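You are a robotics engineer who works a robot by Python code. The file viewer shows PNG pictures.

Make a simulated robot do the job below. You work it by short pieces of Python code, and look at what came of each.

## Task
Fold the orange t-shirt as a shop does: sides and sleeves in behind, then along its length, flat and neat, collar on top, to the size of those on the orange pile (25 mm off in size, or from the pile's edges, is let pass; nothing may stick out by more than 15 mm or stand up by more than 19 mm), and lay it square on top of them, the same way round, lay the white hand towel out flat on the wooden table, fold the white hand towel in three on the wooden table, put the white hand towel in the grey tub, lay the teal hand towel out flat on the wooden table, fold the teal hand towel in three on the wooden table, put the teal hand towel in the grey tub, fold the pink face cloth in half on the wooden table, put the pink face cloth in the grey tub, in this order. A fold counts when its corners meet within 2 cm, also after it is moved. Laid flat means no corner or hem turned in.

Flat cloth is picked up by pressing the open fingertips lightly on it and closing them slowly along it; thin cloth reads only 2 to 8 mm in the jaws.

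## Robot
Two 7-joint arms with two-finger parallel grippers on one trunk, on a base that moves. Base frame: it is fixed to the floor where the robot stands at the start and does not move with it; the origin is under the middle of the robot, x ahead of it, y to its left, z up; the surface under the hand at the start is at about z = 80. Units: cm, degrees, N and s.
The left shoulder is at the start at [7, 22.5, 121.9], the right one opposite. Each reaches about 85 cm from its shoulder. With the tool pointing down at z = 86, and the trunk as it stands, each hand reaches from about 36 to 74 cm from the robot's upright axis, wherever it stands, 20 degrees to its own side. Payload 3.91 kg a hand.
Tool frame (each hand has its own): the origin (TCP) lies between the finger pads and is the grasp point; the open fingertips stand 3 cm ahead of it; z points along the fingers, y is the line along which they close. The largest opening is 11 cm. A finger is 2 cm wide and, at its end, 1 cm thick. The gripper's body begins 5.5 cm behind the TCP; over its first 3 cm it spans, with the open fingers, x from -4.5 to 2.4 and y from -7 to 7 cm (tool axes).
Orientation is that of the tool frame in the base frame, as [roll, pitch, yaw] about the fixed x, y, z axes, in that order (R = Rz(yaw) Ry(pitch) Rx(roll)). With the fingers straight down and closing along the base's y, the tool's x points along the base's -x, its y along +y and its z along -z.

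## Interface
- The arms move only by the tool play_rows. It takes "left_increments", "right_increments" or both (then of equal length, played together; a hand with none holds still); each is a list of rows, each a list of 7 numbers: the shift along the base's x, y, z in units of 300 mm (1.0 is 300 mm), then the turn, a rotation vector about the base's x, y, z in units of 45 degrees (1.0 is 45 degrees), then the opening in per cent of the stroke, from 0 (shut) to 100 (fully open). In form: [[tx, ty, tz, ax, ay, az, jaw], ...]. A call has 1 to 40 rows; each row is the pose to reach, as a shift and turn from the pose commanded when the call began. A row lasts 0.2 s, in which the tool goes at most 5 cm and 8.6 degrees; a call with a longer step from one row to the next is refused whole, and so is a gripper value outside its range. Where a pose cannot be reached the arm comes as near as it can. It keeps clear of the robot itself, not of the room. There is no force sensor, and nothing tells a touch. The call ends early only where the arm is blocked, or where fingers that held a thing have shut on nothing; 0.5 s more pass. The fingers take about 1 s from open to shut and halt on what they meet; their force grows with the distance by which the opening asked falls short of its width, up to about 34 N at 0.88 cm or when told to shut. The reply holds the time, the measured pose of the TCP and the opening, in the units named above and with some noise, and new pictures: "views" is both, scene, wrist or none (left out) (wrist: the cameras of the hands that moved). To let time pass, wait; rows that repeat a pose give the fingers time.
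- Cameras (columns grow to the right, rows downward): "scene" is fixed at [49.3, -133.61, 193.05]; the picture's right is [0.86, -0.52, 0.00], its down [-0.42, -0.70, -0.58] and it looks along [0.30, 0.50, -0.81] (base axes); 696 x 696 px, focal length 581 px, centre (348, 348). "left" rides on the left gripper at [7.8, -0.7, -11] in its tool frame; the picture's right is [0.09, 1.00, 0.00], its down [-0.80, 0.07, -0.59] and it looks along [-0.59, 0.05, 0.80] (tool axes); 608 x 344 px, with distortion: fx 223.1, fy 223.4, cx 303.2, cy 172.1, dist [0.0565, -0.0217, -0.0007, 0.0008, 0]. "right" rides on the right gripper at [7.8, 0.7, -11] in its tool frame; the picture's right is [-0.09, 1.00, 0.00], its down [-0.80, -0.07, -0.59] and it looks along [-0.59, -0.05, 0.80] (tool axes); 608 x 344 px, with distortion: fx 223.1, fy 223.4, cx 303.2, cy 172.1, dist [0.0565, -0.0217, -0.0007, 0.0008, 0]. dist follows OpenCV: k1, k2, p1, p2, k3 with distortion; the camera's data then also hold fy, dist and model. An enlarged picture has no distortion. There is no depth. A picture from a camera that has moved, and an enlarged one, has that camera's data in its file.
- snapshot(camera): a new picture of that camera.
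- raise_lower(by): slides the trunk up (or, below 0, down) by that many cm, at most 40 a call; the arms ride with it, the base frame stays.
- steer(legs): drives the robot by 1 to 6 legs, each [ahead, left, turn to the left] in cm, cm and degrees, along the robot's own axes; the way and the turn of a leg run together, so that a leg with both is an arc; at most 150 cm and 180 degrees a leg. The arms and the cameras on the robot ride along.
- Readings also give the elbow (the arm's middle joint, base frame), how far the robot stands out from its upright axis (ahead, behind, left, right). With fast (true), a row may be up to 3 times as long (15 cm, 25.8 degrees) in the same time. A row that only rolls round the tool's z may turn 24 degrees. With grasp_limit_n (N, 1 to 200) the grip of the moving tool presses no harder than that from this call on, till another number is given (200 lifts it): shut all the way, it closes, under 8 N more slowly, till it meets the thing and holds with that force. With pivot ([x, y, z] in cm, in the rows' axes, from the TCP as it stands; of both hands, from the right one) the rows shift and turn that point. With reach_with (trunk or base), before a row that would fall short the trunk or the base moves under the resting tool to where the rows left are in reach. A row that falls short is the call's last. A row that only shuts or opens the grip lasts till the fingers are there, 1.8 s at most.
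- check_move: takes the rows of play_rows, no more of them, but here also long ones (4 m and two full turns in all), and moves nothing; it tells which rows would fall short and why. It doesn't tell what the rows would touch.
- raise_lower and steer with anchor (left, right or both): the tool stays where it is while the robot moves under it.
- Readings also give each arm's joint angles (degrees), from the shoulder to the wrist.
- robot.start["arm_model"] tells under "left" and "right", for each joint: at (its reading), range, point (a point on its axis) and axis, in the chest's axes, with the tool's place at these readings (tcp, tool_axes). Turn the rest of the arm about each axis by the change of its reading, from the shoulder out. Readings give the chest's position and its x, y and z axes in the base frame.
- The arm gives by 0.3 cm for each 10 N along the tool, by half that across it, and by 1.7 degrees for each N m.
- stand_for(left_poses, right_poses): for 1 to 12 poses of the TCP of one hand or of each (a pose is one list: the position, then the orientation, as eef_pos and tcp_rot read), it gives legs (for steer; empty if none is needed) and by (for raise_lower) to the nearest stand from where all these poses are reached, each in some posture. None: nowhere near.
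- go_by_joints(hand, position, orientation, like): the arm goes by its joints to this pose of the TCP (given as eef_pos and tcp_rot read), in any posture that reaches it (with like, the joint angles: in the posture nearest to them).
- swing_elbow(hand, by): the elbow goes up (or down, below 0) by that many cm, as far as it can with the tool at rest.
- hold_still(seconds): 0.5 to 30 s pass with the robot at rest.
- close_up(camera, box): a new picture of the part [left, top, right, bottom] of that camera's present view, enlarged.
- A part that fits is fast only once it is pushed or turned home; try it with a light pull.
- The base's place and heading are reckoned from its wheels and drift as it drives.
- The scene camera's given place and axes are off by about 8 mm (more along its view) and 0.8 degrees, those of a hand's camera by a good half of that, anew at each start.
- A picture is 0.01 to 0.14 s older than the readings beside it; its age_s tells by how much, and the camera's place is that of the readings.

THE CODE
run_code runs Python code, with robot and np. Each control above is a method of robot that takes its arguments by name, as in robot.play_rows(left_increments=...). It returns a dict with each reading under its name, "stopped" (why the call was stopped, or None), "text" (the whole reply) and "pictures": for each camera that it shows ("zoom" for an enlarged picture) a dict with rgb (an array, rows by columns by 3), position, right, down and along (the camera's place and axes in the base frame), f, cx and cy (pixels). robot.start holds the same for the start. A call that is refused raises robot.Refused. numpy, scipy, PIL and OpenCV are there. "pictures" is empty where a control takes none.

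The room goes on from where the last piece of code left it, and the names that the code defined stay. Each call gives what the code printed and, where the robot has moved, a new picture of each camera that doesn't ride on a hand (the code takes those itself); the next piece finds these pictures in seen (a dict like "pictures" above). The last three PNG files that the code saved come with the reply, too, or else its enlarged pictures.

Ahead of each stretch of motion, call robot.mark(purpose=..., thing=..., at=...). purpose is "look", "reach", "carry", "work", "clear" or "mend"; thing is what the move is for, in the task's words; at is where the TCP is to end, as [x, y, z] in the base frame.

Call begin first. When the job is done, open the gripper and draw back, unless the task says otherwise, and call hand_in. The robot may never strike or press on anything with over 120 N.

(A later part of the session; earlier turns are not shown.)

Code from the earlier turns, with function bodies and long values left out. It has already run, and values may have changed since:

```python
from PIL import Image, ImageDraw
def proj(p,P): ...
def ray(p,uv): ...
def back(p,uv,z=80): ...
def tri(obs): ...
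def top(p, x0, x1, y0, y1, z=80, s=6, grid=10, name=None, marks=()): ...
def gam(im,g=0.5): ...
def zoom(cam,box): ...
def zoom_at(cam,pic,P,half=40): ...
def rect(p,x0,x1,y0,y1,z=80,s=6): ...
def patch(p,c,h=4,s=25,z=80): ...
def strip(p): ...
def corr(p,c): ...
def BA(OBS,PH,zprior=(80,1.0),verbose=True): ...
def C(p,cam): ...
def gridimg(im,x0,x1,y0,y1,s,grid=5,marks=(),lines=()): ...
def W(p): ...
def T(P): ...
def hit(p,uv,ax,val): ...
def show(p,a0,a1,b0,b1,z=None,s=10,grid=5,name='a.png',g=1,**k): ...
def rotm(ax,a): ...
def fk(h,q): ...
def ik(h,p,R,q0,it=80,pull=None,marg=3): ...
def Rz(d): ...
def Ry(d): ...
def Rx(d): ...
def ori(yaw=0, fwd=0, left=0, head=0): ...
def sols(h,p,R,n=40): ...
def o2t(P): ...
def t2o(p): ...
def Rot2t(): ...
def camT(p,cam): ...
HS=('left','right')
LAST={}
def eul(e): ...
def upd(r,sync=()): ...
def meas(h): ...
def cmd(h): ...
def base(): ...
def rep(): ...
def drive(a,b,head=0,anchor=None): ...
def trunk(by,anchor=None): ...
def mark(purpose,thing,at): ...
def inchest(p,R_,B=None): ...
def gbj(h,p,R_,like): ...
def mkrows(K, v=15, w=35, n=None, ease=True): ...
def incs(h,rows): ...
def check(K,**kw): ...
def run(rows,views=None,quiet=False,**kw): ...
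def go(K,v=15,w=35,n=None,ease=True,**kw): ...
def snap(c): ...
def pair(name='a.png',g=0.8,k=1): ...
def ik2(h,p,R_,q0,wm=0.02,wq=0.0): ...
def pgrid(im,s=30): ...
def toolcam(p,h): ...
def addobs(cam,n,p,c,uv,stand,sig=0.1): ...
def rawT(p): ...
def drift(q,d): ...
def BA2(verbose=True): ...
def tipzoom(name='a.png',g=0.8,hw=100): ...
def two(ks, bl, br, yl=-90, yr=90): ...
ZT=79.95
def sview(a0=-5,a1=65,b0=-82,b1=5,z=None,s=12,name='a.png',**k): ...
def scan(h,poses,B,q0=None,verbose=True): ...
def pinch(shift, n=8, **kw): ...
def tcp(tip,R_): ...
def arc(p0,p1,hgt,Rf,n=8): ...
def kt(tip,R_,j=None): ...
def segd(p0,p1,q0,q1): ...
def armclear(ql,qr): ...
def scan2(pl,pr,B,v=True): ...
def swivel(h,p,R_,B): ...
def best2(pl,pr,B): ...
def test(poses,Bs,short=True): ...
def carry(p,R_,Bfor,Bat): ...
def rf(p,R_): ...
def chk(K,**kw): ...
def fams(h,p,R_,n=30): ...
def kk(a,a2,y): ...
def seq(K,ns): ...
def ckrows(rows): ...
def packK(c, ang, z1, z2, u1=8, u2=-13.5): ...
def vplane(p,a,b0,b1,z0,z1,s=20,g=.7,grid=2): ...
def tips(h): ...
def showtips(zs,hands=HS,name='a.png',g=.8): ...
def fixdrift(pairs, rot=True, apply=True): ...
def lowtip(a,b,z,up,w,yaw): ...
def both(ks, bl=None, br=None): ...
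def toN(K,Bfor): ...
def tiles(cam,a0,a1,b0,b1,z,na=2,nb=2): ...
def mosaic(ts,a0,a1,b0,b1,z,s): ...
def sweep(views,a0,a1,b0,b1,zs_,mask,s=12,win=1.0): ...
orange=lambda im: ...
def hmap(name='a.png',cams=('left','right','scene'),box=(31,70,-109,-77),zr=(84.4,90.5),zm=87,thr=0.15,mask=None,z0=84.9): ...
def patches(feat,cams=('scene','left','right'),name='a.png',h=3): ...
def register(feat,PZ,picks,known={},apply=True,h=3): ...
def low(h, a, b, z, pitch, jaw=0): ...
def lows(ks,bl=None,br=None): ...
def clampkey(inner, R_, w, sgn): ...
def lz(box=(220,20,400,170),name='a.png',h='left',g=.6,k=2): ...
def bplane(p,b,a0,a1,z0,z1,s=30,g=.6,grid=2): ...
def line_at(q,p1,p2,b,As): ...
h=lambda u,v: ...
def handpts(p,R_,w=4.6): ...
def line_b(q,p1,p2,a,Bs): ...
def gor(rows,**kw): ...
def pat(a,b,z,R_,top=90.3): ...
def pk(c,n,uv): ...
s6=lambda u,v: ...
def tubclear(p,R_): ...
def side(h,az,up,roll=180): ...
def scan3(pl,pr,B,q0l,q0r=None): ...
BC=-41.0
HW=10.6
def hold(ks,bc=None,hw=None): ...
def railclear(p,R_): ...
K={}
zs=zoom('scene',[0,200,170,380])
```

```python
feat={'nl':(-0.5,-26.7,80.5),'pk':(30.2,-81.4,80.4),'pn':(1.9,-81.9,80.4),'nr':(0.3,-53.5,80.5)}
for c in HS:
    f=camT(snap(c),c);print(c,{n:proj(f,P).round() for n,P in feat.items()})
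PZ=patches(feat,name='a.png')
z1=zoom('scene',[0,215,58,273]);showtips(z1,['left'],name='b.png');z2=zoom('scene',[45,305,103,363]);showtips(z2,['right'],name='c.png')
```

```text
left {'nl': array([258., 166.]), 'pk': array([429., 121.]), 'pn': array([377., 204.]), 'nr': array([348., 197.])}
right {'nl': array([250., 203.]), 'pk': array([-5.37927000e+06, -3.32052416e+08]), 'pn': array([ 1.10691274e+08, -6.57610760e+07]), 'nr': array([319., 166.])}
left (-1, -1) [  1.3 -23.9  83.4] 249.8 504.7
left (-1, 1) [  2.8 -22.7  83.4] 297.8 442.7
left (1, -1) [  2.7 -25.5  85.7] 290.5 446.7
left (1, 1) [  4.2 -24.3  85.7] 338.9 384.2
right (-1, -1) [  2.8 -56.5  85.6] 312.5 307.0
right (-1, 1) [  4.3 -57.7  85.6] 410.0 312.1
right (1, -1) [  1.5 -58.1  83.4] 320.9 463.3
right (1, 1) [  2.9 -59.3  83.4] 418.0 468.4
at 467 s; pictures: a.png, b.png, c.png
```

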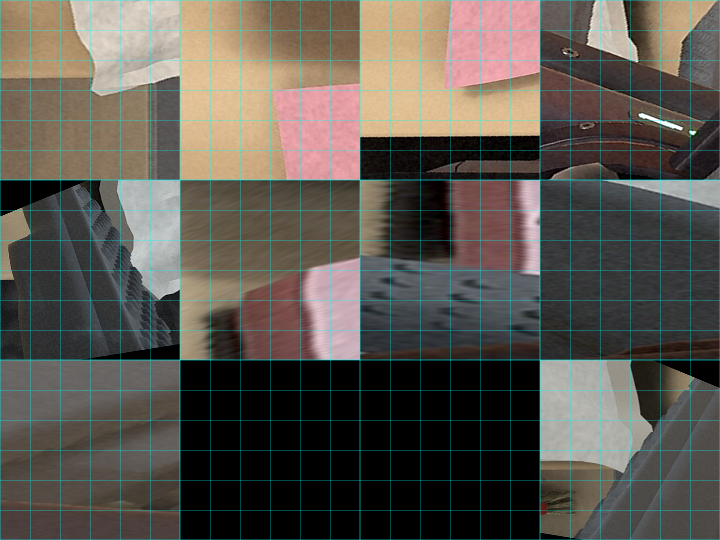

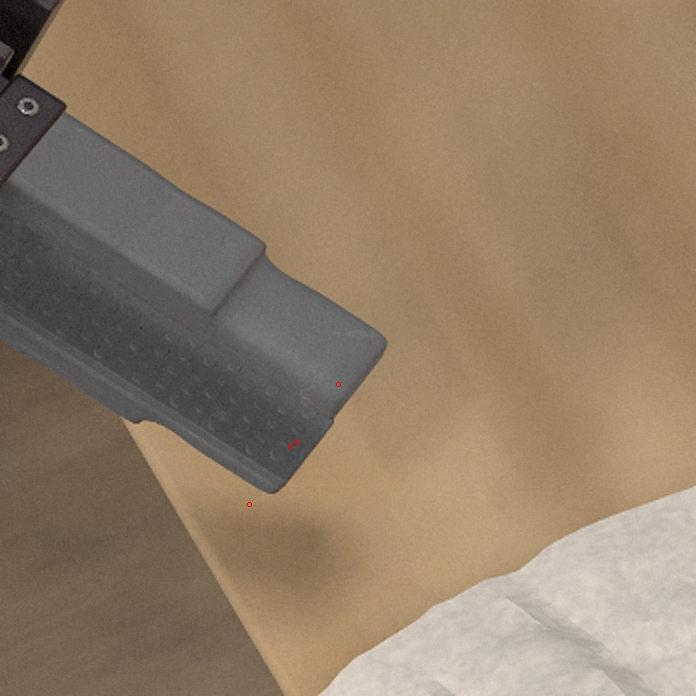

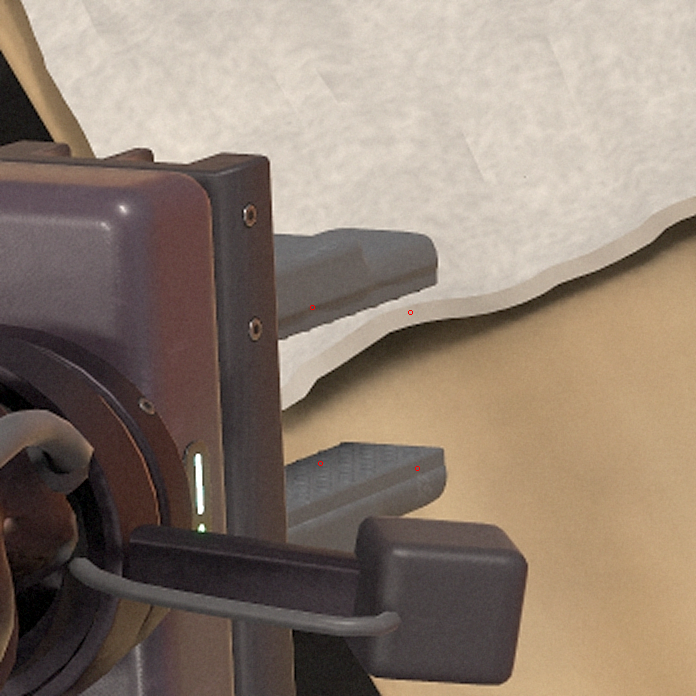

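```python
q1=camT(z1,'scene');q2=camT(z2,'scene');tl=tips('left');tr=tips('right')
prs=[(tl[-1,-1],back(q1,(283,484),tl[-1,-1][2])),(tl[-1,1],back(q1,(333,420),tl[-1,1][2])),(tr[1,-1],back(q2,(343,443),tr[1,-1][2])),(tr[1,1],back(q2,(444,448),tr[1,1][2]))]
fixdrift(prs);rep()
for hh in HS:
    f=camT(snap(hh),hh)
    # table edge as the hand camera sees it
    uv=[(20,88),(200,146)] if hh=='left' else [(380,149),(590,76)]
    print(hh,[back(f,u,ZT).round(2) for u in uv])
def ed(hh,pitch,az=0):
    s=1 if hh=='left' else -1
    return Rz(-s*az)@ori(-s*90,pitch)
for B in([-29.4,-46,0,144.4],[-29.4,-41,0,144.4],[-29.4,-41,0,136]):
  for az in(0,20):
    print(B,az)
    f=lambda hh,b:[kt((2,b,84),ed(hh,45,az))[:2],kt((0,b,80),ed(hh,45,az))[:2],kt((14,b,93),ed(hh,25,az/2))[:2],kt((33,b,82),ed(hh,0,0))[:2],kt((33,b,82),ed(hh,-25,0))[:2]]
    scan3(f('left',-28.5),f('right',-51.8),B,LAST['left_joint angles'],LAST['right_joint angles'])
```

```text
[[0.79, 0.18], [0.86, 0.21], [0.53, 0.2], [0.6, 0.15]]
drift step [ 0.58  0.05 -0.34]
DR [ 0.06 -2.45 -1.25]
t 467.4 stopped None base [-29.4 -46.1  -0.5 144.4]
  left [  2.15 -22.26  86.61] err [ 0.07 -0.02 -0.02] 0.2 z [ 0.46 -0.57 -0.68] x [ 0.77  0.64 -0.  ] w 3.09 q [ -8  61 -55  92   0  10 -58] el [-24.   2. 128.]
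  right [  2.05 -59.4   86.55] err [ 0.18 -0.02 -0.08] 0.3 z [ 0.47  0.56 -0.68] x [ 0.76 -0.65 -0.  ] w 3.06 q [  2  53 -69  95   6  -4 -58] el [-22. -91. 125.]
left [array([ -0.28, -13.19,  79.95]), array([  0.04, -20.95,  79.95])]
right [array([  0.06, -60.13,  79.95]), array([ -0.43, -69.56,  79.95])]
[-29.4, -46, 0, 144.4] 0
  L [-22  35 -54  96  42 -23 -57] 0.0 42 R [-15  19 -65  87  53 -27 -66] 0.0 31 clear 12.3 el [-31.  -7. 120.] [-29. -76. 116.]
  L [-24  30 -51  87  40 -16 -57] 0.0 42 R [-17  15 -62  78  50 -19 -63] 0.0 34 clear 12.3 el [-32. -10. 119.] [-30. -74. 116.]
  L [-15  20 -20 109  -4 -65 -59] 0.0 35 R [ -3  13 -44 101  31 -69 -74] 0.0 36 clear 12.3 el [-28. -14. 116.] [-23. -74. 115.]
  L [ 49  -4  -4   7   0 -53 -85] 2.3 5 R [ 49 -13 -11   7   0 -51 -73] 3.8 5 clear 13.9 el [  1. -26. 127.] [  1. -61. 127.]
  L [ 52  -4  -1   7   0 -68 -86] 8.7 5 R [ 51 -12  -3   7   0 -66 -78] 9.9 5 clear 15.9 el [  2. -25. 127.] [  2. -62. 128.]
[-29.4, -46, 0, 144.4] 20
  L [-19  47 -55  98  26 -15 -55] 0.0 46 R [ -9  33 -70  94  36 -25 -62] 0.0 48 clear 16.5 el [-28.  -2. 124.] [-26. -83. 119.]
  L [-20  41 -54  89  26  -9 -57] 0.0 46 R [-12  28 -68  84  36 -18 -62] 0.0 48 clear 16.5 el [-30.  -5. 122.] [-27. -81. 118.]
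  L [ -6  35 -27 108 -31 -57 -30] 0.0 36 R [ -4  17 -39 103   7 -68 -64] 0.0 40 clear 13.7 el [-23.  -7. 119.] [-23. -76. 115.]
  L [ 49  -4  -4   7   0 -53 -85] 2.3 5 R [ 49 -13 -11   7   0 -51 -73] 3.8 5 clear 13.9 el [  1. -26. 127.] [  1. -61. 127.]
  L [ 52  -4  -1   7   0 -68 -86] 8.7 5 R [ 51 -12  -3   7   0 -66 -78] 9.9 5 clear 15.9 el [  2. -25. 127.] [  2. -62. 128.]
[-29.4, -41, 0, 144.4] 0
  L [-19  29 -59  94  47 -25 -61] 0.0 37 R [-16  27 -63  92  49 -27 -61] 0.0 35 clear 12.3 el [-30.  -5. 118.] [-29. -76. 118.]
  L [-21  24 -56  84  45 -18 -60] 0.0 39 R [-19  22 -59  83  47 -19 -59] 0.0 37 clear 12.3 el [-32.  -8. 118.] [-31. -73. 117.]
  L [-11  16 -30 106  16 -67 -72] 0.0 38 R [ -9  16 -33 105  19 -67 -71] 0.0 39 clear 12.3 el [-27. -11. 115.] [-26. -70. 115.]
  L [ 49  -8  -7   7   0 -52 -80] 2.7 5 R [ 49  -9  -8   7   0 -52 -78] 3.0 5 clear 13.6 el [  1. -23. 127.] [  1. -58. 127.]
  L [ 52  -7  -2   7   0 -67 -82] 9.0 5 R [ 52  -8  -2   7   0 -67 -81] 9.2 5 clear 15.8 el [  2. -22. 128.] [  2. -59. 128.]
[-29.4, -41, 0, 144.4] 20
  L [-20  39 -54  98  26 -18 -63] 0.0 46 R [-12  40 -65  97  32 -21 -59] 0.0 47 clear 16.5 el [-30.  -1. 121.] [-27. -81. 121.]
  L [-21  33 -53  89  26 -11 -64] 0.0 45 R [-14  35 -64  87  32 -14 -59] 0.0 52 clear 16.5 el [-31.  -3. 120.] [-28. -79. 119.]
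  L [-12  17 -24 107  -5 -65 -66] 0.0 37 R [ -8  22 -30 106  -9 -65 -55] 0.0 38 clear 13.7 el [-27. -10. 116.] [-25. -73. 116.]
  L [ 49  -8  -7   7   0 -52 -80] 2.7 5 R [ 49  -9  -8   7   0 -52 -78] 3.0 5 clear 13.6 el [  1. -23. 127.] [  1. -58. 127.]
  L [ 52  -7  -2   7   0 -67 -82] 9.0 5 R [ 52  -8  -2   7   0 -67 -81] 9.2 5 clear 15.8 el [  2. -22. 128.] [  2. -59. 128.]
[-29.4, -41, 0, 136] 0
  L [-31  28 -48 113  48 -29 -79] 0.0 31 R [-22  31 -59 111  55 -33 -75] 0.0 29 clear 12.3 el [-36.  -6. 112.] [-32. -77. 111.]
  L [-35  23 -44 106  43 -21 -77] 0.0 31 R [-27  27 -55 104  51 -25 -73] 0.0 33 clear 12.3 el [-37.  -8. 112.] [-34. -76. 111.]
  L [ -8  18 -34 118  29 -81 -81] 0.0 26 R [ -5  19 -38 117  32 -81 -80] 0.0 27 clear 12.3 el [-25. -10. 107.] [-24. -72. 107.]
  L [ 45  -6  -9  28  -6 -73 -73] 0.0 17 R [ 47  -7 -10  25  -7 -72 -71] 0.0 16 clear 12.3 el [ -0. -22. 116.] [  0. -59. 117.]
  L [ 58  -8  -1   7   0 -79 -82] 5.8 5 R [ 58  -9  -1   7   0 -78 -81] 6.0 5 clear 14.7 el [  4. -22. 122.] [  3. -59. 122.]
[-29.4, -41, 0, 136] 20
  L [-24  47 -52 116  30 -28 -66] 0.0 28 R [-15  49 -64 115  35 -31 -63] 0.0 29 clear 16.5 el [-30.   3. 116.] [-27. -85. 115.]
  L [-27  43 -51 109  29 -21 -67] 0.0 35 R [-18  44 -63 108  35 -24 -64] 0.0 36 clear 16.5 el [-32.   1. 115.] [-29. -83. 114.]
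  L [-14  10 -21 120  10 -78 -86] 0.0 24 R [-12  11 -25 119  13 -79 -85] 0.0 25 clear 13.7 el [-28. -14. 107.] [-27. -69. 107.]
  L [ 45  -6  -9  27  -8 -73 -72] 0.0 17 R [ 47  -7 -10  25  -8 -72 -71] 0.0 16 clear 12.3 el [ -0. -22. 116.] [  0. -59. 117.]
  L [ 58  -8  -1   7   0 -79 -82] 5.8 5 R [ 58  -9  -1   7   0 -78 -81] 6.0 5 clear 14.7 el [  4. -22. 122.] [  3. -59. 122.]
at 467 s; pictures: none, as the robot has not moved
```

```python
def fr(hh,a,b,z,pitch,w,jaw=None):
    # inner tip edge of the front (upper) finger at (a,b,z); closing along a, pitched forward; w opening in cm
    R_=ed(hh,pitch);n=np.array([np.cos(np.radians(pitch)),0,np.sin(np.radians(pitch))])
    return kt(np.array([a,b,z])-n*w/2,R_,w/11*100 if jaw is None else jaw)
BL,BR=-28.5,-51.4
mark('reach','white hand towel',fr('left',2.4,BL,80.05,45,5)[0])
K={'left':[fr('left',2.2,BL+1,86.5,45,5),fr('left',2.4,BL,82,45,5),fr('left',2.4,BL,80.05,45,5)],
   'right':[fr('right',2.6,BR-1,86.8,45,5.5),fr('right',2.9,BR,82,45,5.5),fr('right',2.9,BR,80.05,45,5.5)]}
r=gor(mkrows(K,v=7,w=35))
sview(-10,60,-65,-15,s=16,name='a.png')
pair('b.png',.7,2)
```

```text
15 every row is in reach
t 470.8 stopped None base [-29.4 -46.1  -0.5 144.4]
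  left [ -1.41 -28.53  80.61] err [ 0.08 -0.03  0.21] 0.5 z [ 0.71 -0.   -0.7 ] x [ 0.  1. -0.] w 5.03 q [-21  28 -53  82  40 -15 -54] el [-31. -10. 119.]
  right [ -1.06 -51.38  80.35] err [0.11 0.02 0.12] 0.7 z [ 0.71  0.   -0.7 ] x [-0.   -1.   -0.01] w 5.64 q [-12  14 -67  71  50 -21 -56] el [-28. -74. 115.]
at 471 s; pictures: scene, a.png, b.png
```

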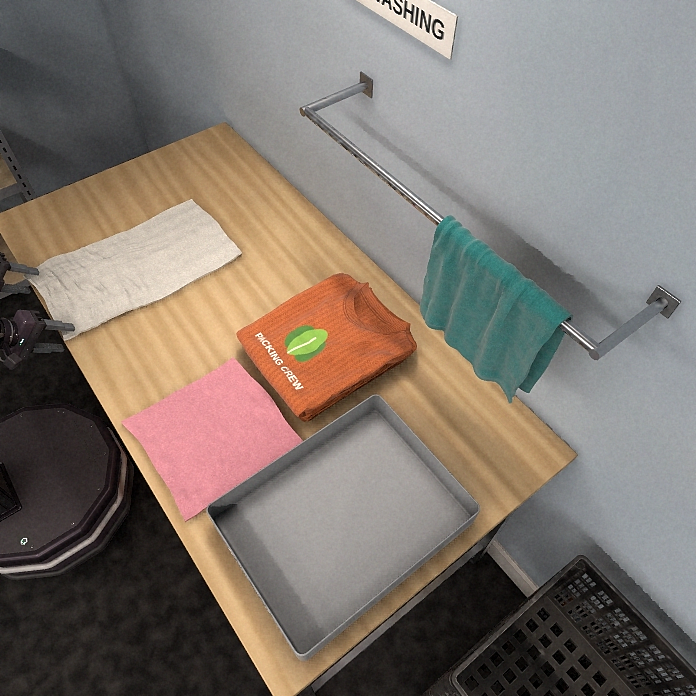

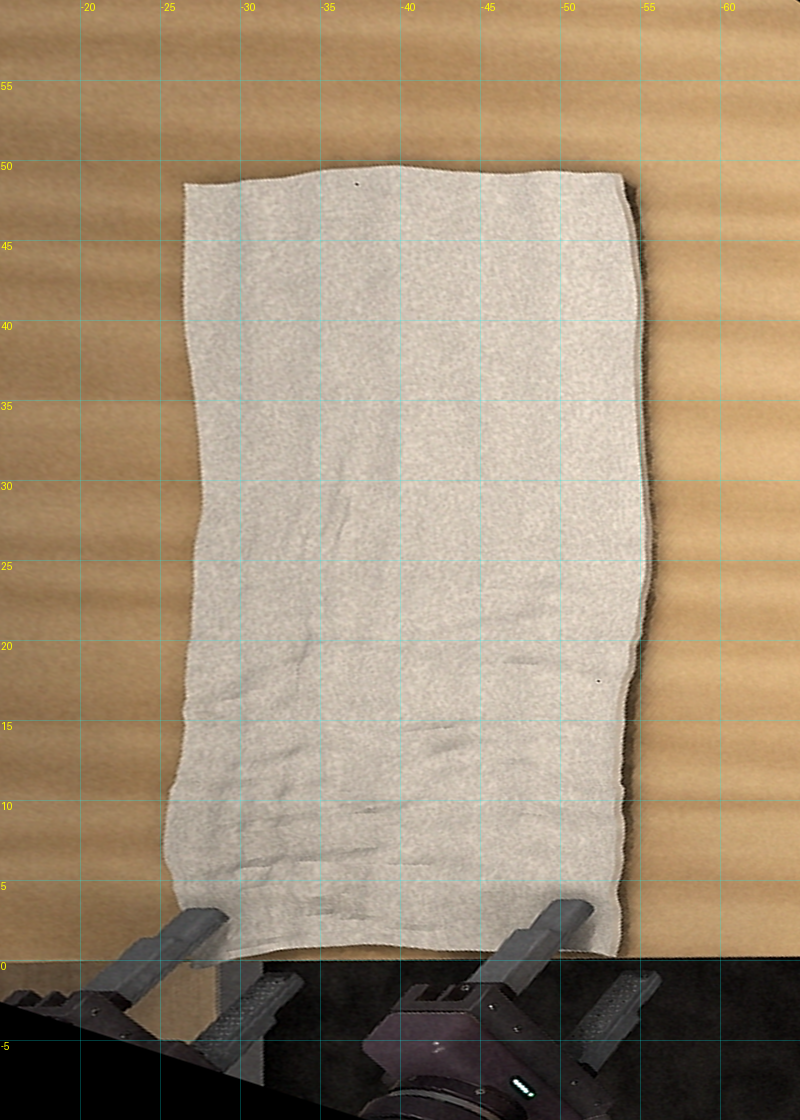

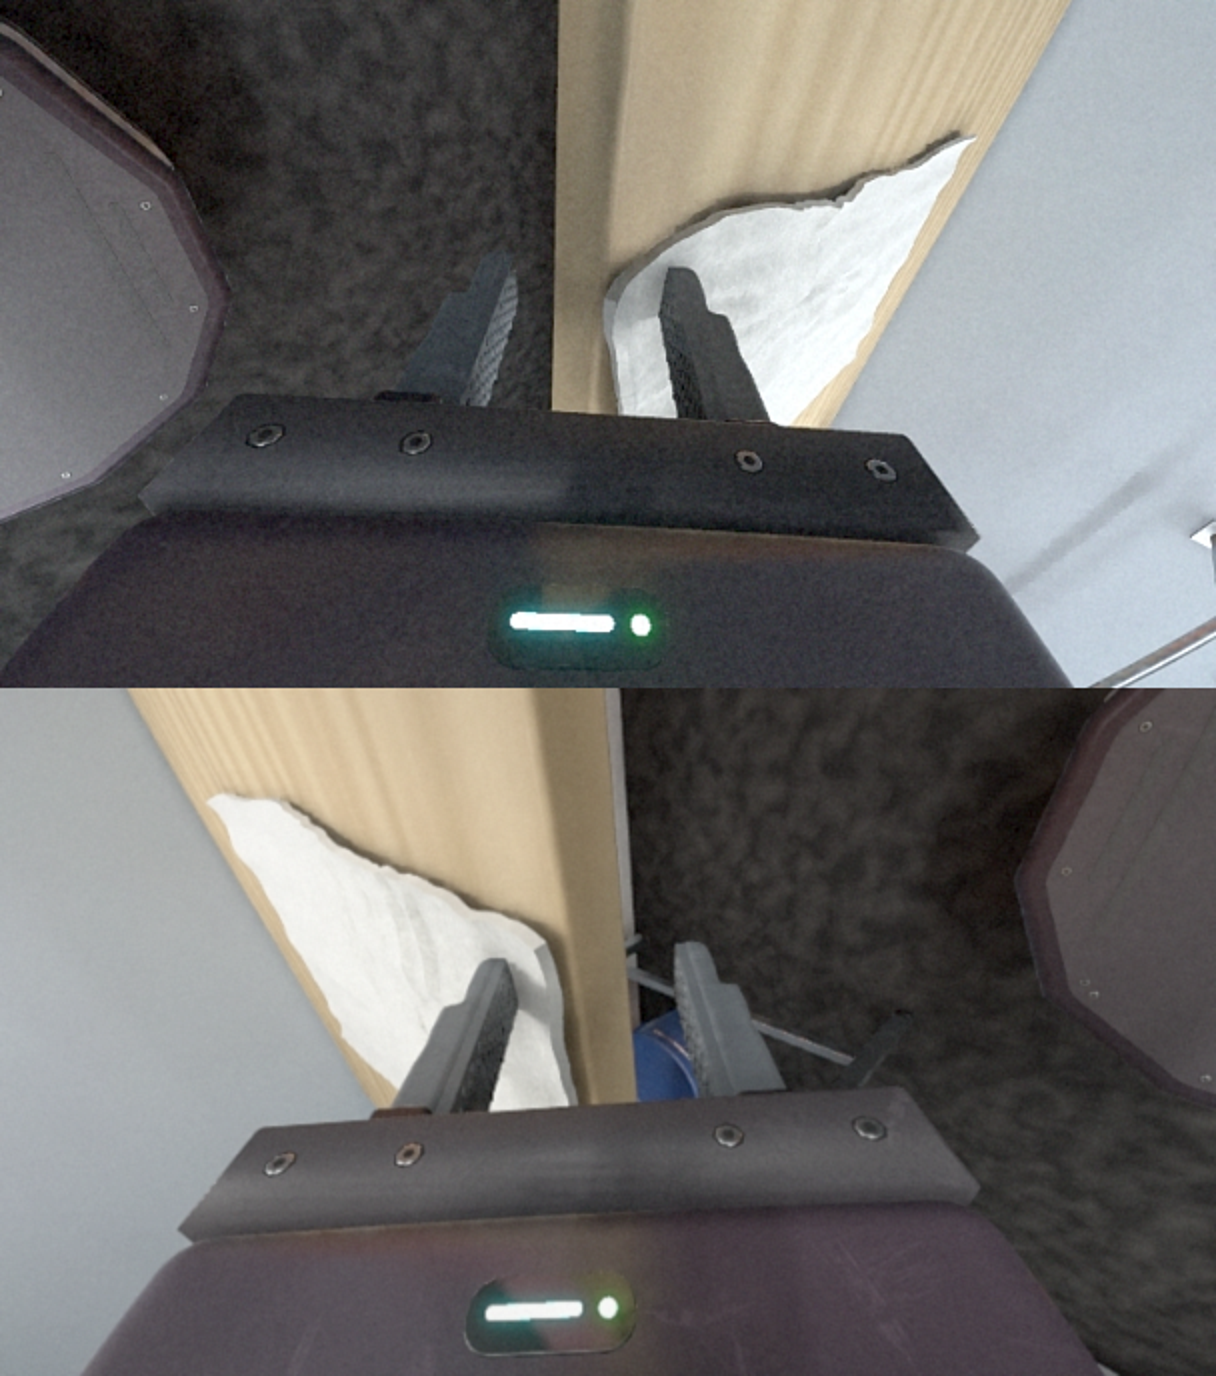

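```python
mark('reach','white hand towel',fr('left',0.1,BL,80.55,45,0.3)[0])
K={'left':[fr('left',0.4,BL,80.05,45,5),fr('left',0.1,BL,80.55,45,4.2),fr('left',0.1,BL,80.55,45,0.3,0),fr('left',0.1,BL,80.55,45,0.3,0)],
   'right':[fr('right',0.4,BR,80.0,45,5.5),fr('right',0.1,BR,80.55,45,4.6),fr('right',0.1,BR,80.55,45,0.3,0),fr('right',0.1,BR,80.55,45,0.3,0)]}
r=gor(seq(K,[4,1,4,1]))
sview(-10,60,-65,-15,s=16,name='a.png')
pair('b.png',.7,2)
```

```text
10 every row is in reach
t 473.6 stopped None base [-29.4 -46.1  -0.5 144.4]
  left [ -1.98 -28.55  82.53] err [ 0.15 -0.05 -0.04] 0.1 z [ 0.71  0.   -0.71] x [-0.  1.  0.] w 0.37 q [-23  31 -53  88  41 -17 -56] el [-32.  -9. 120.]
  right [ -2.   -51.37  82.47] err [ 0.12  0.03 -0.1 ] 0.3 z [ 0.71 -0.   -0.71] x [-0. -1.  0.] w 0.41 q [-14  16 -68  78  53 -23 -60] el [-29. -75. 116.]
at 474 s; pictures: scene, a.png, b.png
```

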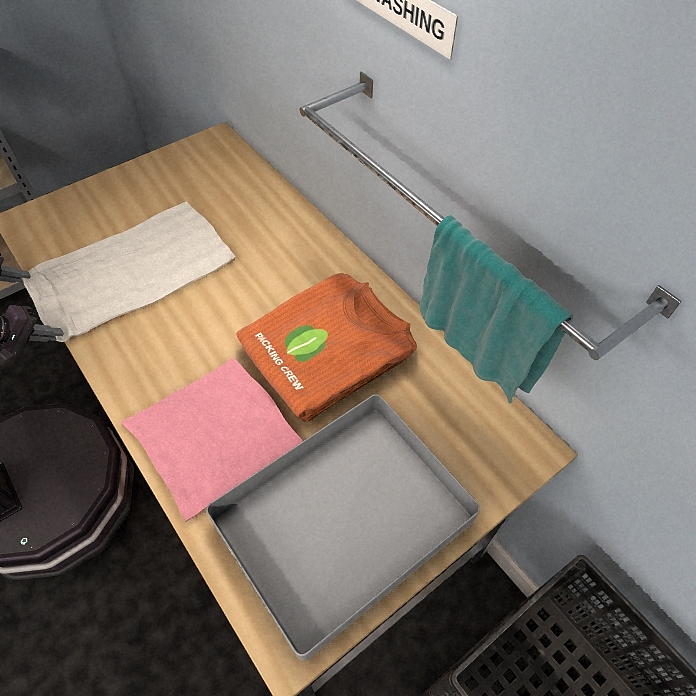

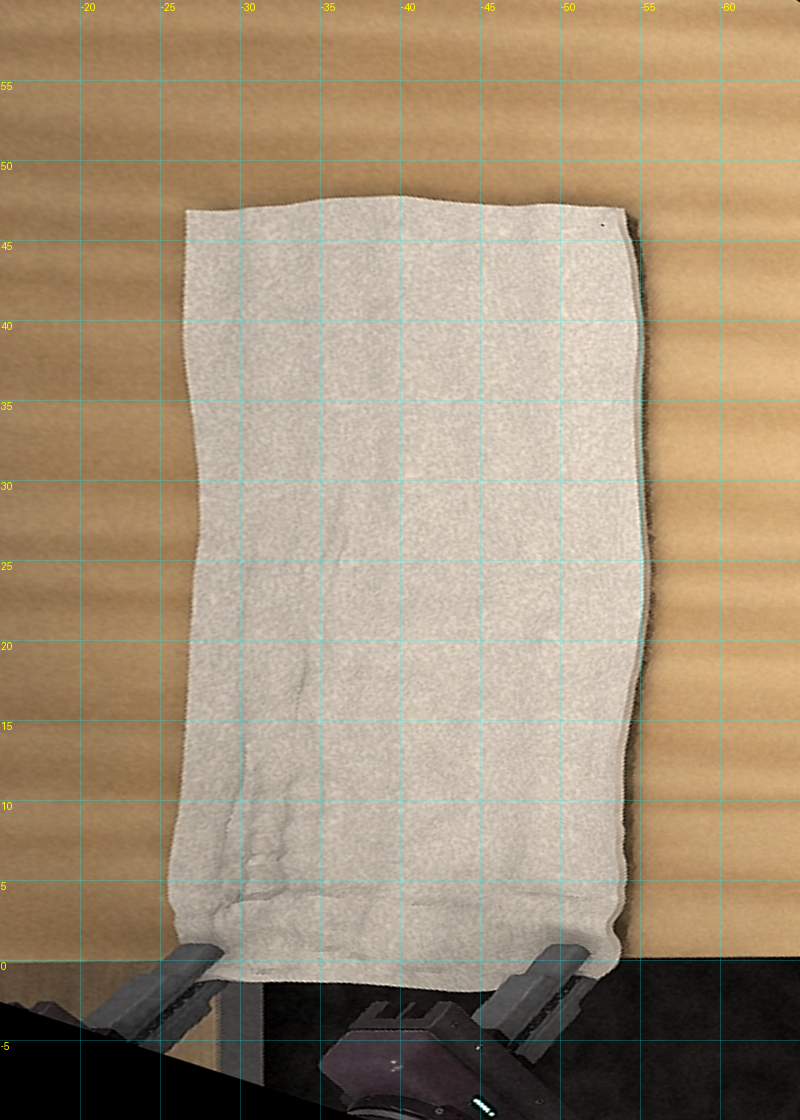

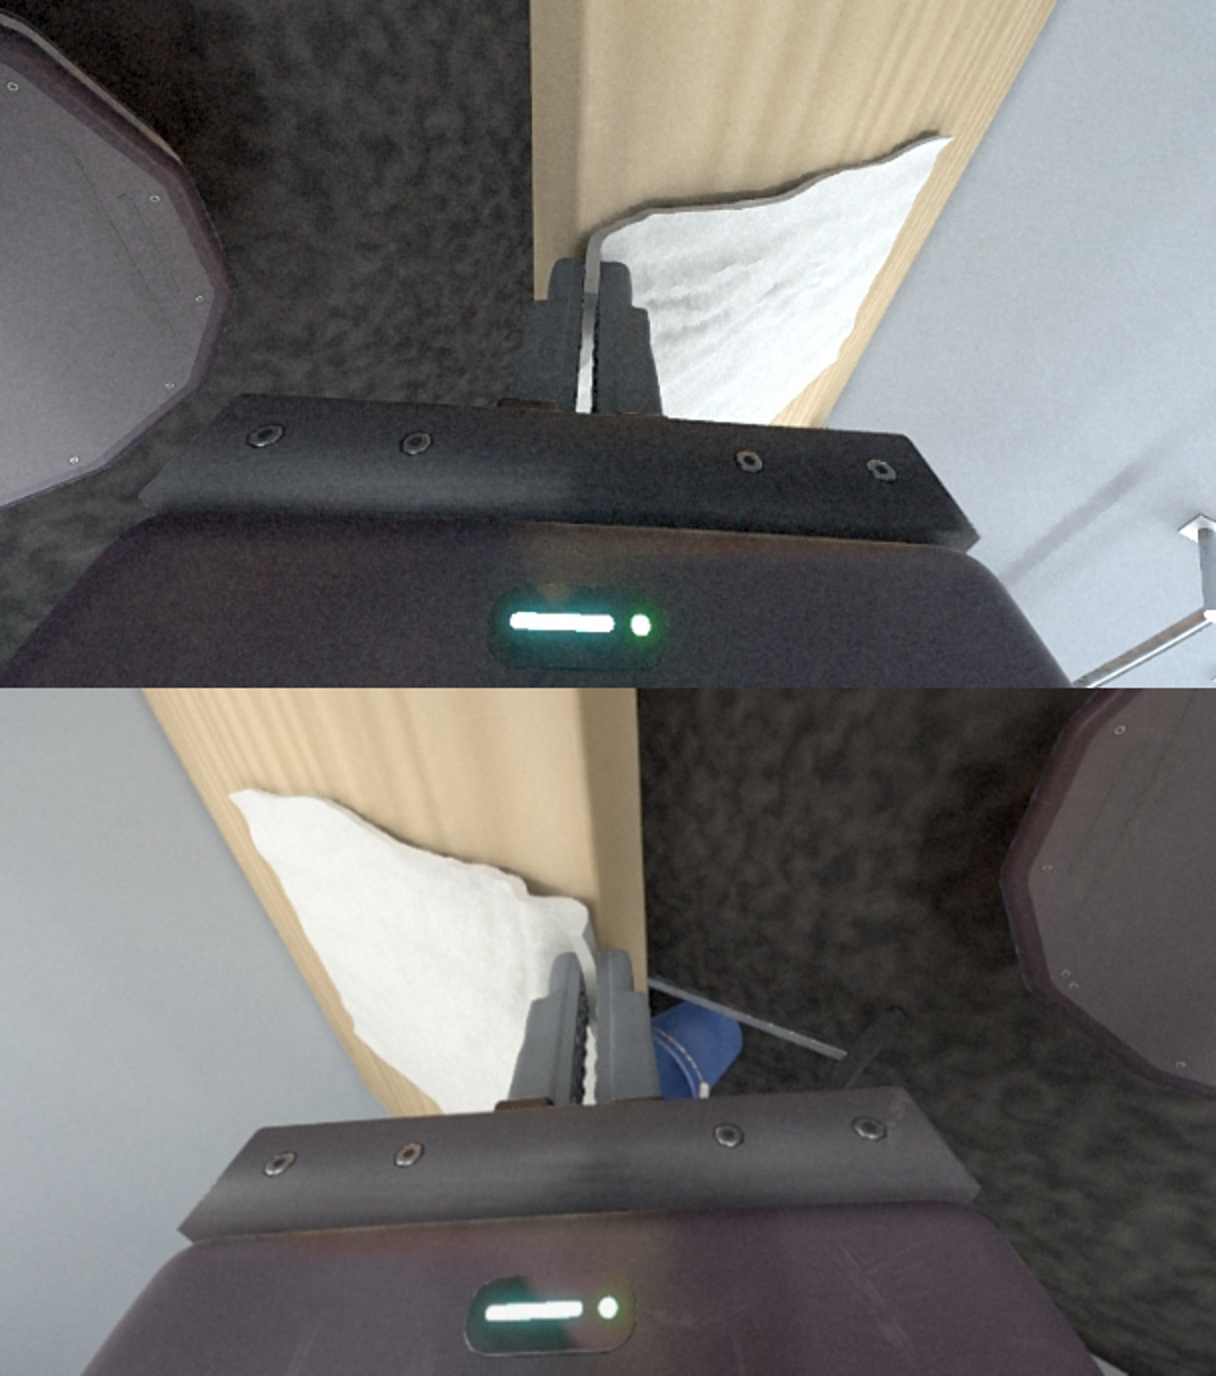

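```python
def intool(hh,q,uv,y=0.0):
    p,R_=meas(hh);d=ray(q,uv);n=R_[:,1];t=((p+n*y-q['position'])@n)/(d@n);X=q['position']+d*t
    return (R_.T@(X-p)).round(2),X.round(2)
ql=lz((250,90,350,190),'a.png','left',k=1);qr=lz((250,90,350,190),'b.png','right',k=1)
for B in([-14,-46,-.5,144.4],[-14,-46,-.5,138],[-16,-41,0,136]):
    print(B)
    f=lambda hh,b:[kt((21,b,90),ed(hh,25))[:2],kt((27.7,b,82),ed(hh,-10))[:2],kt((27.7,b,82),ed(hh,-30))[:2],kt((35,b,85),ed(hh,-30))[:2],kt((46,b,80.2),ed(hh,0))[:2],kt((32,b,92),ed(hh,25))[:2],kt((20,b,86),ed(hh,45))[:2],kt((15.5,b,82.3),ed(hh,55))[:2],kt((10,b,84),ed(hh,55))[:2]]
    scan3(f('left',-28.8),f('right',-52.6),B,LAST['left_joint angles'],LAST['right_joint angles'])
```

```text
[-14, -46, -0.5, 144.4]
  L [-23  34 -32 114   9 -58 -51] 0.0 30 R [ -9  22 -55 106  38 -63 -69] 0.0 38 clear 12.8 el [-15.  -7. 120.] [-11. -78. 116.]
  L [  5   0  -5  70 -11 -85 -73] 0.0 23 R [ 10  -6 -18  62  -3 -83 -68] 0.0 17 clear 12.8 el [ -2. -24. 115.] [ -0. -64. 116.]
  L [ 25  -3   0  40 -14 -95 -73] 0.0 20 R [ 34 -12  -6  22 -15 -87 -63] 0.0 11 clear 12.8 el [  7. -25. 118.] [ 11. -62. 121.]
  L [ 49  -4  -1   7   0 -85 -85] 0.6 5 R [ 49 -14  -3   7   0 -82 -77] 2.0 5 clear 13.6 el [ 17. -26. 126.] [ 16. -61. 127.]
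  L [ 47  -4  -4   7   0 -52 -84] 1.5 5 R [ 47 -13 -11   7   0 -50 -74] 3.1 5 clear 14.1 el [ 16. -26. 126.] [ 15. -62. 126.]
  L [ 36  49 -75 101 -36 -50  18] 0.0 43 R [ 37  31 -75  94 -41 -60  23] 0.0 43 clear 12.8 el [  6.  -2. 127.] [  9. -82. 123.]
  L [  15   46 -100   98   54  -43  -34] 0.0 30 R [  33   24 -124   90   60  -63  -24] 0.0 23 clear 12.8 el [ -1.  -3. 123.] [  7. -79. 121.]
  L [ -9  35 -80  82  62 -18 -44] 0.0 22 R [ -3  19 -90  72  69 -25 -48] 0.0 15 clear 12.8 el [-11.  -8. 119.] [ -9. -76. 116.]
  L [-26  33 -65  88  61  -7 -54] 0.0 23 R [-25  17 -67  80  62  -5 -64] 0.0 22 clear 12.8 el [-18.  -8. 121.] [-19. -75. 118.]
[-14, -46, -0.5, 138]
  L [-29  30 -25 125  10 -66 -61] 0.0 19 R [  0  28 -65 116  51 -75 -73] 0.0 28 clear 12.8 el [-18.  -9. 114.] [ -7. -81. 111.]
  L [  2  -1  -7  84   1 -96 -84] 0.0 19 R [  8  -6 -24  76  23 -95 -88] 0.0 17 clear 12.8 el [ -4. -24. 108.] [ -2. -64. 109.]
  L [  18   -3   -4   61    3 -109  -87] 0.0 6 R [  23  -12  -14   50   15 -105  -87] 0.0 10 clear 12.8 el [  4. -25. 110.] [  6. -62. 112.]
  L [  45   -1    8   22  -49 -101  -42] 0.0 14 R [ 45 -13  -1  22 -15 -98 -63] 0.0 10 clear 12.8 el [ 16. -24. 118.] [ 15. -62. 119.]
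  L [ 42   2 -14  28 -28 -67 -55] 0.0 25 R [ 52 -13 -10   8   0 -61 -73] 0.2 6 clear 12.9 el [ 14. -23. 117.] [ 17. -61. 122.]
  L [ -7  22 -15 112 -33 -73 -33] 0.0 32 R [ 34  29 -61 101 -65 -66  35] 0.0 19 clear 12.8 el [ -8. -13. 110.] [  8. -81. 116.]
  L [-19  44 -57 114  47 -36 -61] 0.0 30 R [  65   12 -135  107  -46  -81   89] 0.0 12 clear 12.8 el [-13.  -4. 116.] [ 19. -73. 124.]
  L [-28  36 -56 101  54 -12 -62] 0.0 30 R [  49    4 -137   92  -65  -98  112] 0.0 10 clear 11.2 el [-18.  -7. 115.] [ 14. -69. 117.]
  L [-39  36 -53 105  56  -5 -67] 0.0 27 R [  43    9 -135   99  -55 -108   99] 0.0 7 clear 12.5 el [-22.  -7. 118.] [ 12. -72. 115.]
[-16, -41, 0, 136]
  L [-13  30 -43 123  28 -75 -67] 0.0 21 R [-13  28 -44 122  36 -74 -75] 0.0 22 clear 12.8 el [-14.  -4. 110.] [-14. -76. 109.]
  L [  8  -3 -16  80  14 -98 -88] 0.0 17 R [  8  -3 -17  79  19 -98 -91] 0.0 17 clear 12.8 el [ -3. -20. 107.] [ -3. -61. 107.]
  L [  23   -7   -9   55    9 -109  -87] 0.0 6 R [  23   -8  -10   55   11 -109  -89] 0.0 6 clear 12.8 el [  4. -23. 110.] [  4. -59. 110.]
  L [  48   -7    4   22  -30 -101  -55] 0.0 14 R [  47   -7    4   22  -28 -101  -56] 0.0 14 clear 12.8 el [ 14. -22. 117.] [ 14. -60. 117.]
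  L [ 48  -6 -10  20  -9 -68 -70] 0.0 17 R [ 48  -7 -10  19  -7 -67 -72] 0.0 16 clear 12.8 el [ 14. -22. 118.] [ 14. -59. 118.]
  L [ -2  15 -25 110  -1 -80 -60] 0.0 34 R [ -2  14 -26 110   0 -80 -61] 0.0 34 clear 12.8 el [ -9. -12. 107.] [ -8. -70. 107.]
  L [ -8  38 -68 113  56 -44 -67] 0.0 28 R [ -7  38 -69 113  56 -44 -67] 0.0 28 clear 12.8 el [-12.  -1. 111.] [-12. -80. 111.]
  L [-21  31 -64 102  59 -18 -68] 0.0 25 R [-21  31 -64 102  59 -19 -68] 0.0 25 clear 12.8 el [-18.  -4. 111.] [-18. -77. 111.]
  L [-35  30 -57 107  58  -9 -75] 0.0 26 R [-35  29 -57 107  58  -9 -75] 0.0 26 clear 12.8 el [-24.  -5. 113.] [-24. -76. 113.]
at 474 s; pictures: a.png, b.png
```

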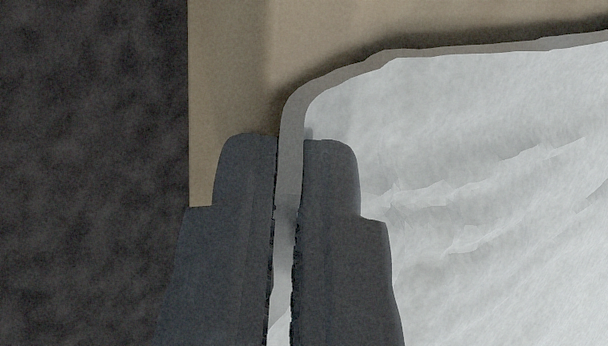

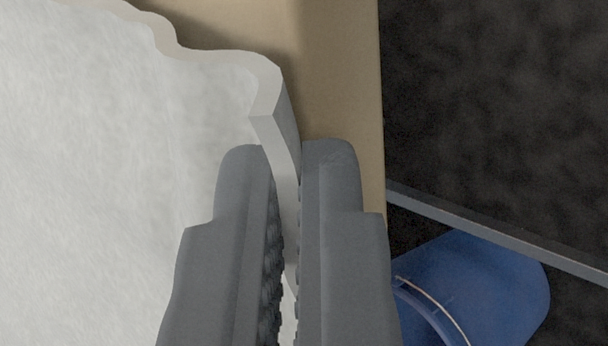

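```python
for B in([-29.4,-46.1,-.5,133],):
    print(B)
    f=lambda hh,b:[kt((0,b,80.5),ed(hh,45))[:2],kt((4,b,87),ed(hh,38))[:2],kt((13.5,b,91),ed(hh,20))[:2],kt((23,b,87.5),ed(hh,-5))[:2],kt((27.7,b,82),ed(hh,-25))[:2],kt((32,b,82),ed(hh,-20))[:2],kt((33,b,87),ed(hh,-10))[:2]]
    scan3(f('left',-28.8),f('right',-52.6),B,LAST['left_joint angles'],LAST['right_joint angles'])
B=[-16,-41,0,133]
f=lambda hh,b:[kt((46,b,80.2),ed(hh,0))[:2],kt((32,b,92),ed(hh,25))[:2],kt((20,b,86),ed(hh,45))[:2],kt((15.5,b,82.3),ed(hh,55))[:2],kt((10,b,84),ed(hh,55))[:2]]
scan3(f('left',-28.8),f('right',-52.6),B,[48,-6,-10,20,-9,-68,-70])
```

```text
[-29.4, -46.1, -0.5, 133]
  L [-34  39 -48 115  47 -27 -68] 0.0 29 R [-26  21 -60 107  58 -28 -83] 0.0 26 clear 12.8 el [-35.  -6. 112.] [-34. -78. 107.]
  L [-29  43 -43 129  42 -49 -70] 0.0 15 R [ -29   10  -49  120   59  -42 -106] 0.0 24 clear 12.4 el [-32.  -4. 112.] [-36. -72. 106.]
  L [-13  11 -19 121  24 -87 -92] 0.0 23 R [  7  17 -50 113  44 -91 -82] 0.0 24 clear 12.8 el [-27. -18. 104.] [-18. -76. 104.]
  L [  19   -1   -9   80   10 -105  -91] 0.0 10 R [  25   -8  -23   71   23 -103  -90] 0.0 12 clear 12.7 el [-11. -24. 105.] [ -9. -64. 107.]
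  L [ 58  -4   0   7   0 -89 -85] 0.9 5 R [ 58 -14  -2   7   0 -86 -77] 2.3 5 clear 13.7 el [  4. -26. 119.] [  3. -62. 120.]
  L [ 60  -4  -1   7   0 -83 -86] 2.3 5 R [ 60 -13  -2   7   0 -80 -77] 3.7 5 clear 14.3 el [  4. -26. 120.] [  3. -62. 120.]
  L [ 49  -3  -1  33  -9 -93 -77] 0.0 20 R [ 63 -14  -4   8   0 -81 -76] 0.2 6 clear 12.9 el [  2. -25. 115.] [  4. -61. 122.]
  L [ 44  -4 -12  32 -21 -75 -59] 0.0 19 R [ 45  -4 -12  31 -21 -75 -58] 0.0 19 clear 12.8 el [ 13. -21. 113.] [ 13. -61. 113.]
  L [ -1  13 -21 114 -15 -84 -50] 0.0 30 R [ -1  13 -22 113 -15 -84 -50] 0.0 31 clear 12.8 el [ -8. -12. 104.] [ -8. -69. 104.]
  L [  0  41 -76 118  63 -49 -69] 0.0 21 R [ -2  40 -74 118  62 -49 -70] 0.0 22 clear 12.8 el [ -9.   0. 109.] [-10. -81. 109.]
  L [-22  33 -64 109  61 -20 -73] 0.0 23 R [-23  32 -63 108  61 -20 -73] 0.0 23 clear 12.8 el [-18.  -3. 109.] [-19. -78. 108.]
  L [-38  31 -56 114  59 -10 -80] 0.0 25 R [-38  30 -56 114  59 -10 -80] 0.0 25 clear 12.8 el [-25.  -4. 111.] [-25. -77. 111.]
at 474 s; pictures: none, as the robot has not moved
```

```python
def fk2(ks):
    # ks: (a,z,pitch,bl,br[,jaw]) fingertips
    return {hh:[kt((k[0],k[3+i],k[1]),ed(hh,k[2]),k[5] if len(k)>5 else None) for k in ks] for i,hh in enumerate(HS)}
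print(HS)
mark('work','white hand towel',(27.7,-29.2,85))
r=gor(mkrows(fk2([(1.8,84.3,43,-28.5,-51.5),(6.8,88.8,35,-28.6,-51.8),(13.5,90.6,24,-28.8,-52.2),(20,89.2,12,-29.0,-52.5)]),v=11))
drive(-14,-41,0,anchor='both')
sview(-5,60,-65,-15,s=16,name='a.png')
pair('b.png',.7,2)
```

```text
('left', 'right')
14 every row is in reach
t 477.8 stopped None base [-29.4 -46.1  -0.5 144.4]
  left [ 19.49 -29.    92.08] err [ 0.11  0.   -0.05] 0.1 z [ 0.21  0.   -0.98] x [-0.  1.  0.] w 0.37 q [  4  10 -13  85 -28 -74 -49] el [-18. -19. 115.]
  right [ 19.53 -52.44  92.04] err [ 0.15  0.06 -0.09] 0.1 z [ 0.21 -0.   -0.98] x [-0. -1.  0.] w 0.27 q [  7   0 -27  80  10 -76 -73] el [-17. -67. 115.]
t 481.6 stopped None base [-14.7 -40.6   0.2 144.4]
  left [ 19.2  -28.82  92.08] err [0. 0. 0.] 0.0 z [ 0.21  0.   -0.98] x [-0.  1.  0.] w 0.37 q [-14  24 -32 108 -15 -73 -37] el [-13.  -7. 117.]
  right [ 19.41 -52.24  92.03] err [0. 0. 0.] 0.0 z [ 0.21  0.   -0.98] x [ 0. -1. -0.] w 0.27 q [-20  14 -30 108  15 -73 -72] el [-16. -70. 116.]
at 482 s; pictures: scene, a.png, b.png
```

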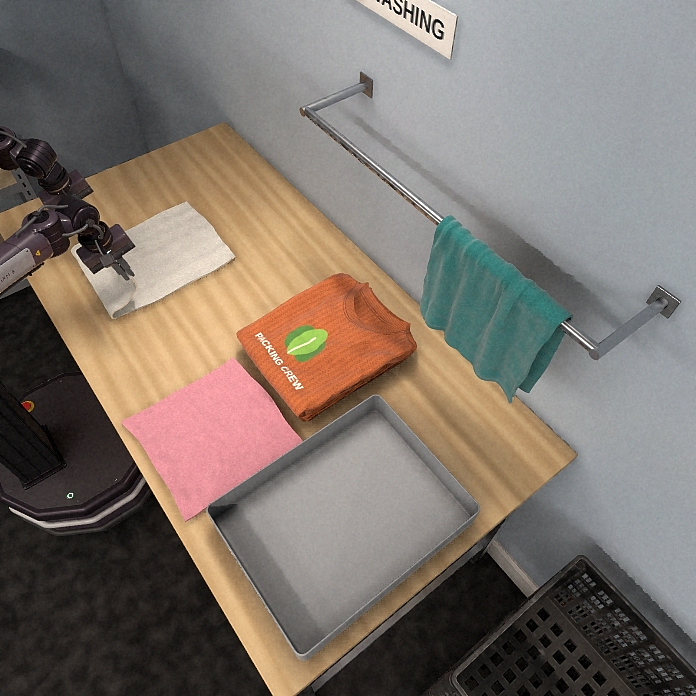

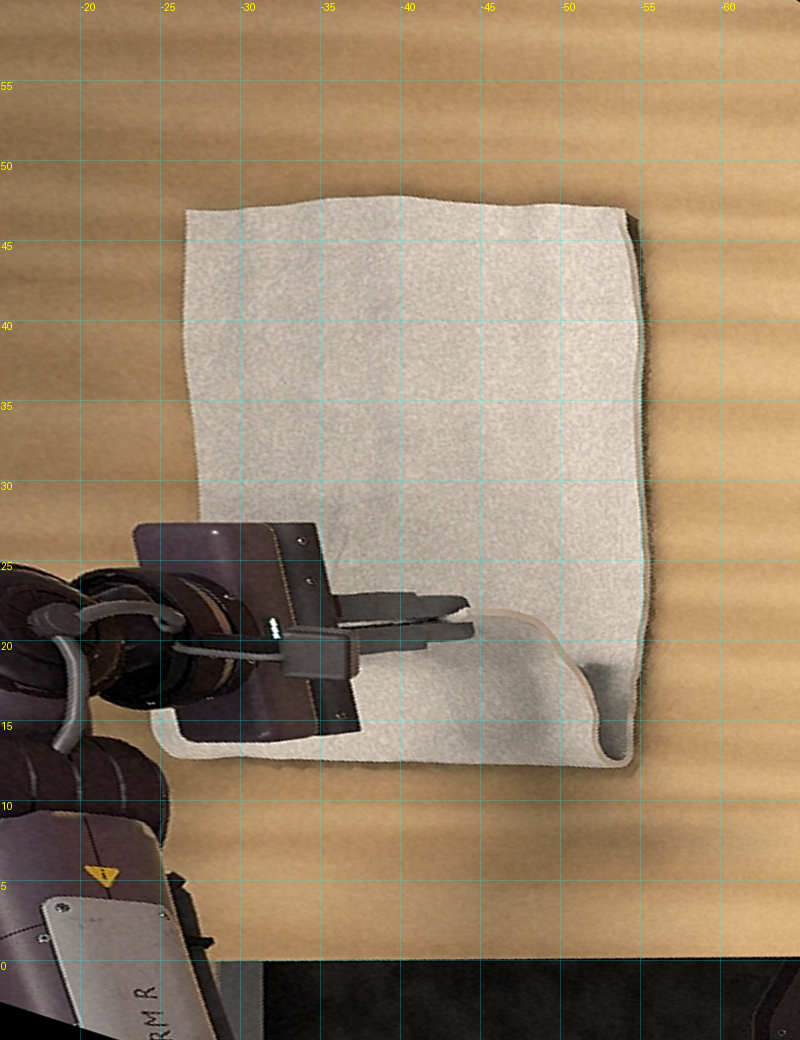

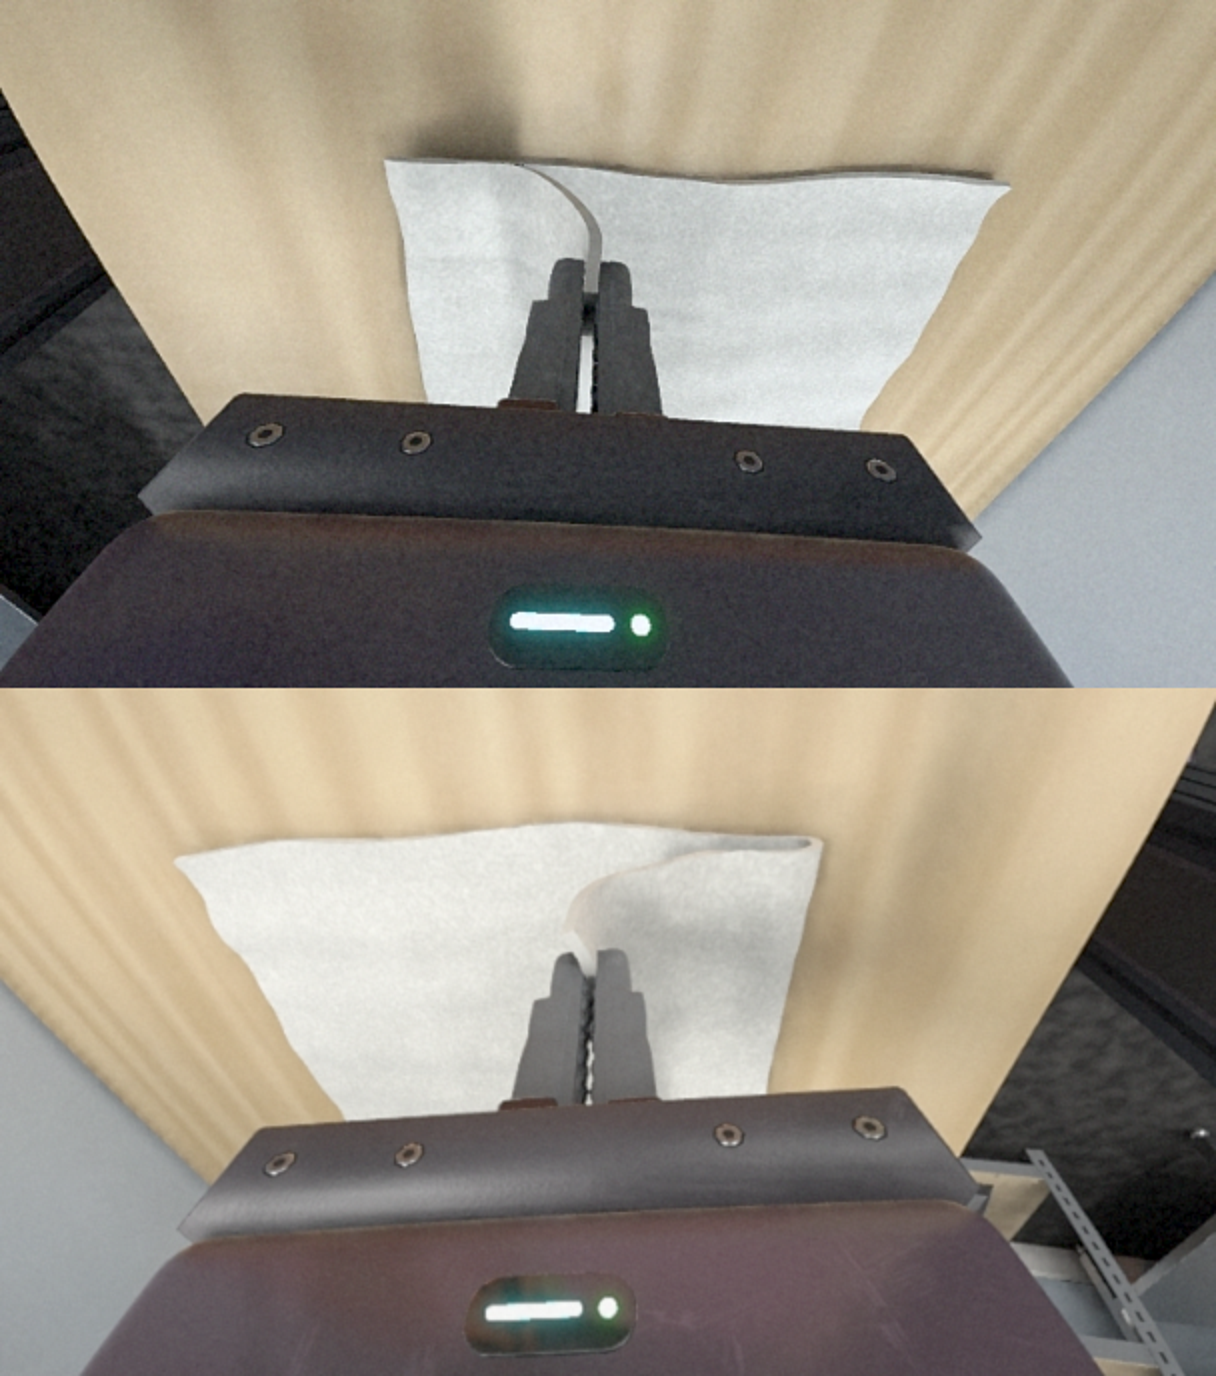

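```python
feat={'fl':(46.9,-26.6,80.5),'fr':(47.0,-54.0,80.6)}
PZ=patches(feat,name='a.png')
Image.open('a.png').resize((720,1080),Image.BICUBIC).save('a.png')
z2=zoom('scene',[100,250,158,308]);q2=showtips(z2,['right'],name='b.png')
ql=lz((250,70,350,170),'l.png','left',k=1);qr=lz((250,70,350,170),'r.png','right',k=1)
Image.fromarray(np.vstack([np.array(Image.open('l.png')),np.array(Image.open('r.png'))])).save('c.png')
```

```text
right (-1, -1) [ 20.2 -51.3  89.1] 324.0 278.2
right (-1, 1) [ 20.2 -53.2  89.1] 364.7 335.5
right (1, -1) [ 19.9 -51.3  89.1] 312.6 286.0
right (1, 1) [ 19.9 -53.2  89.1] 353.2 343.4
at 482 s; pictures: l.png, r.png, c.png
```

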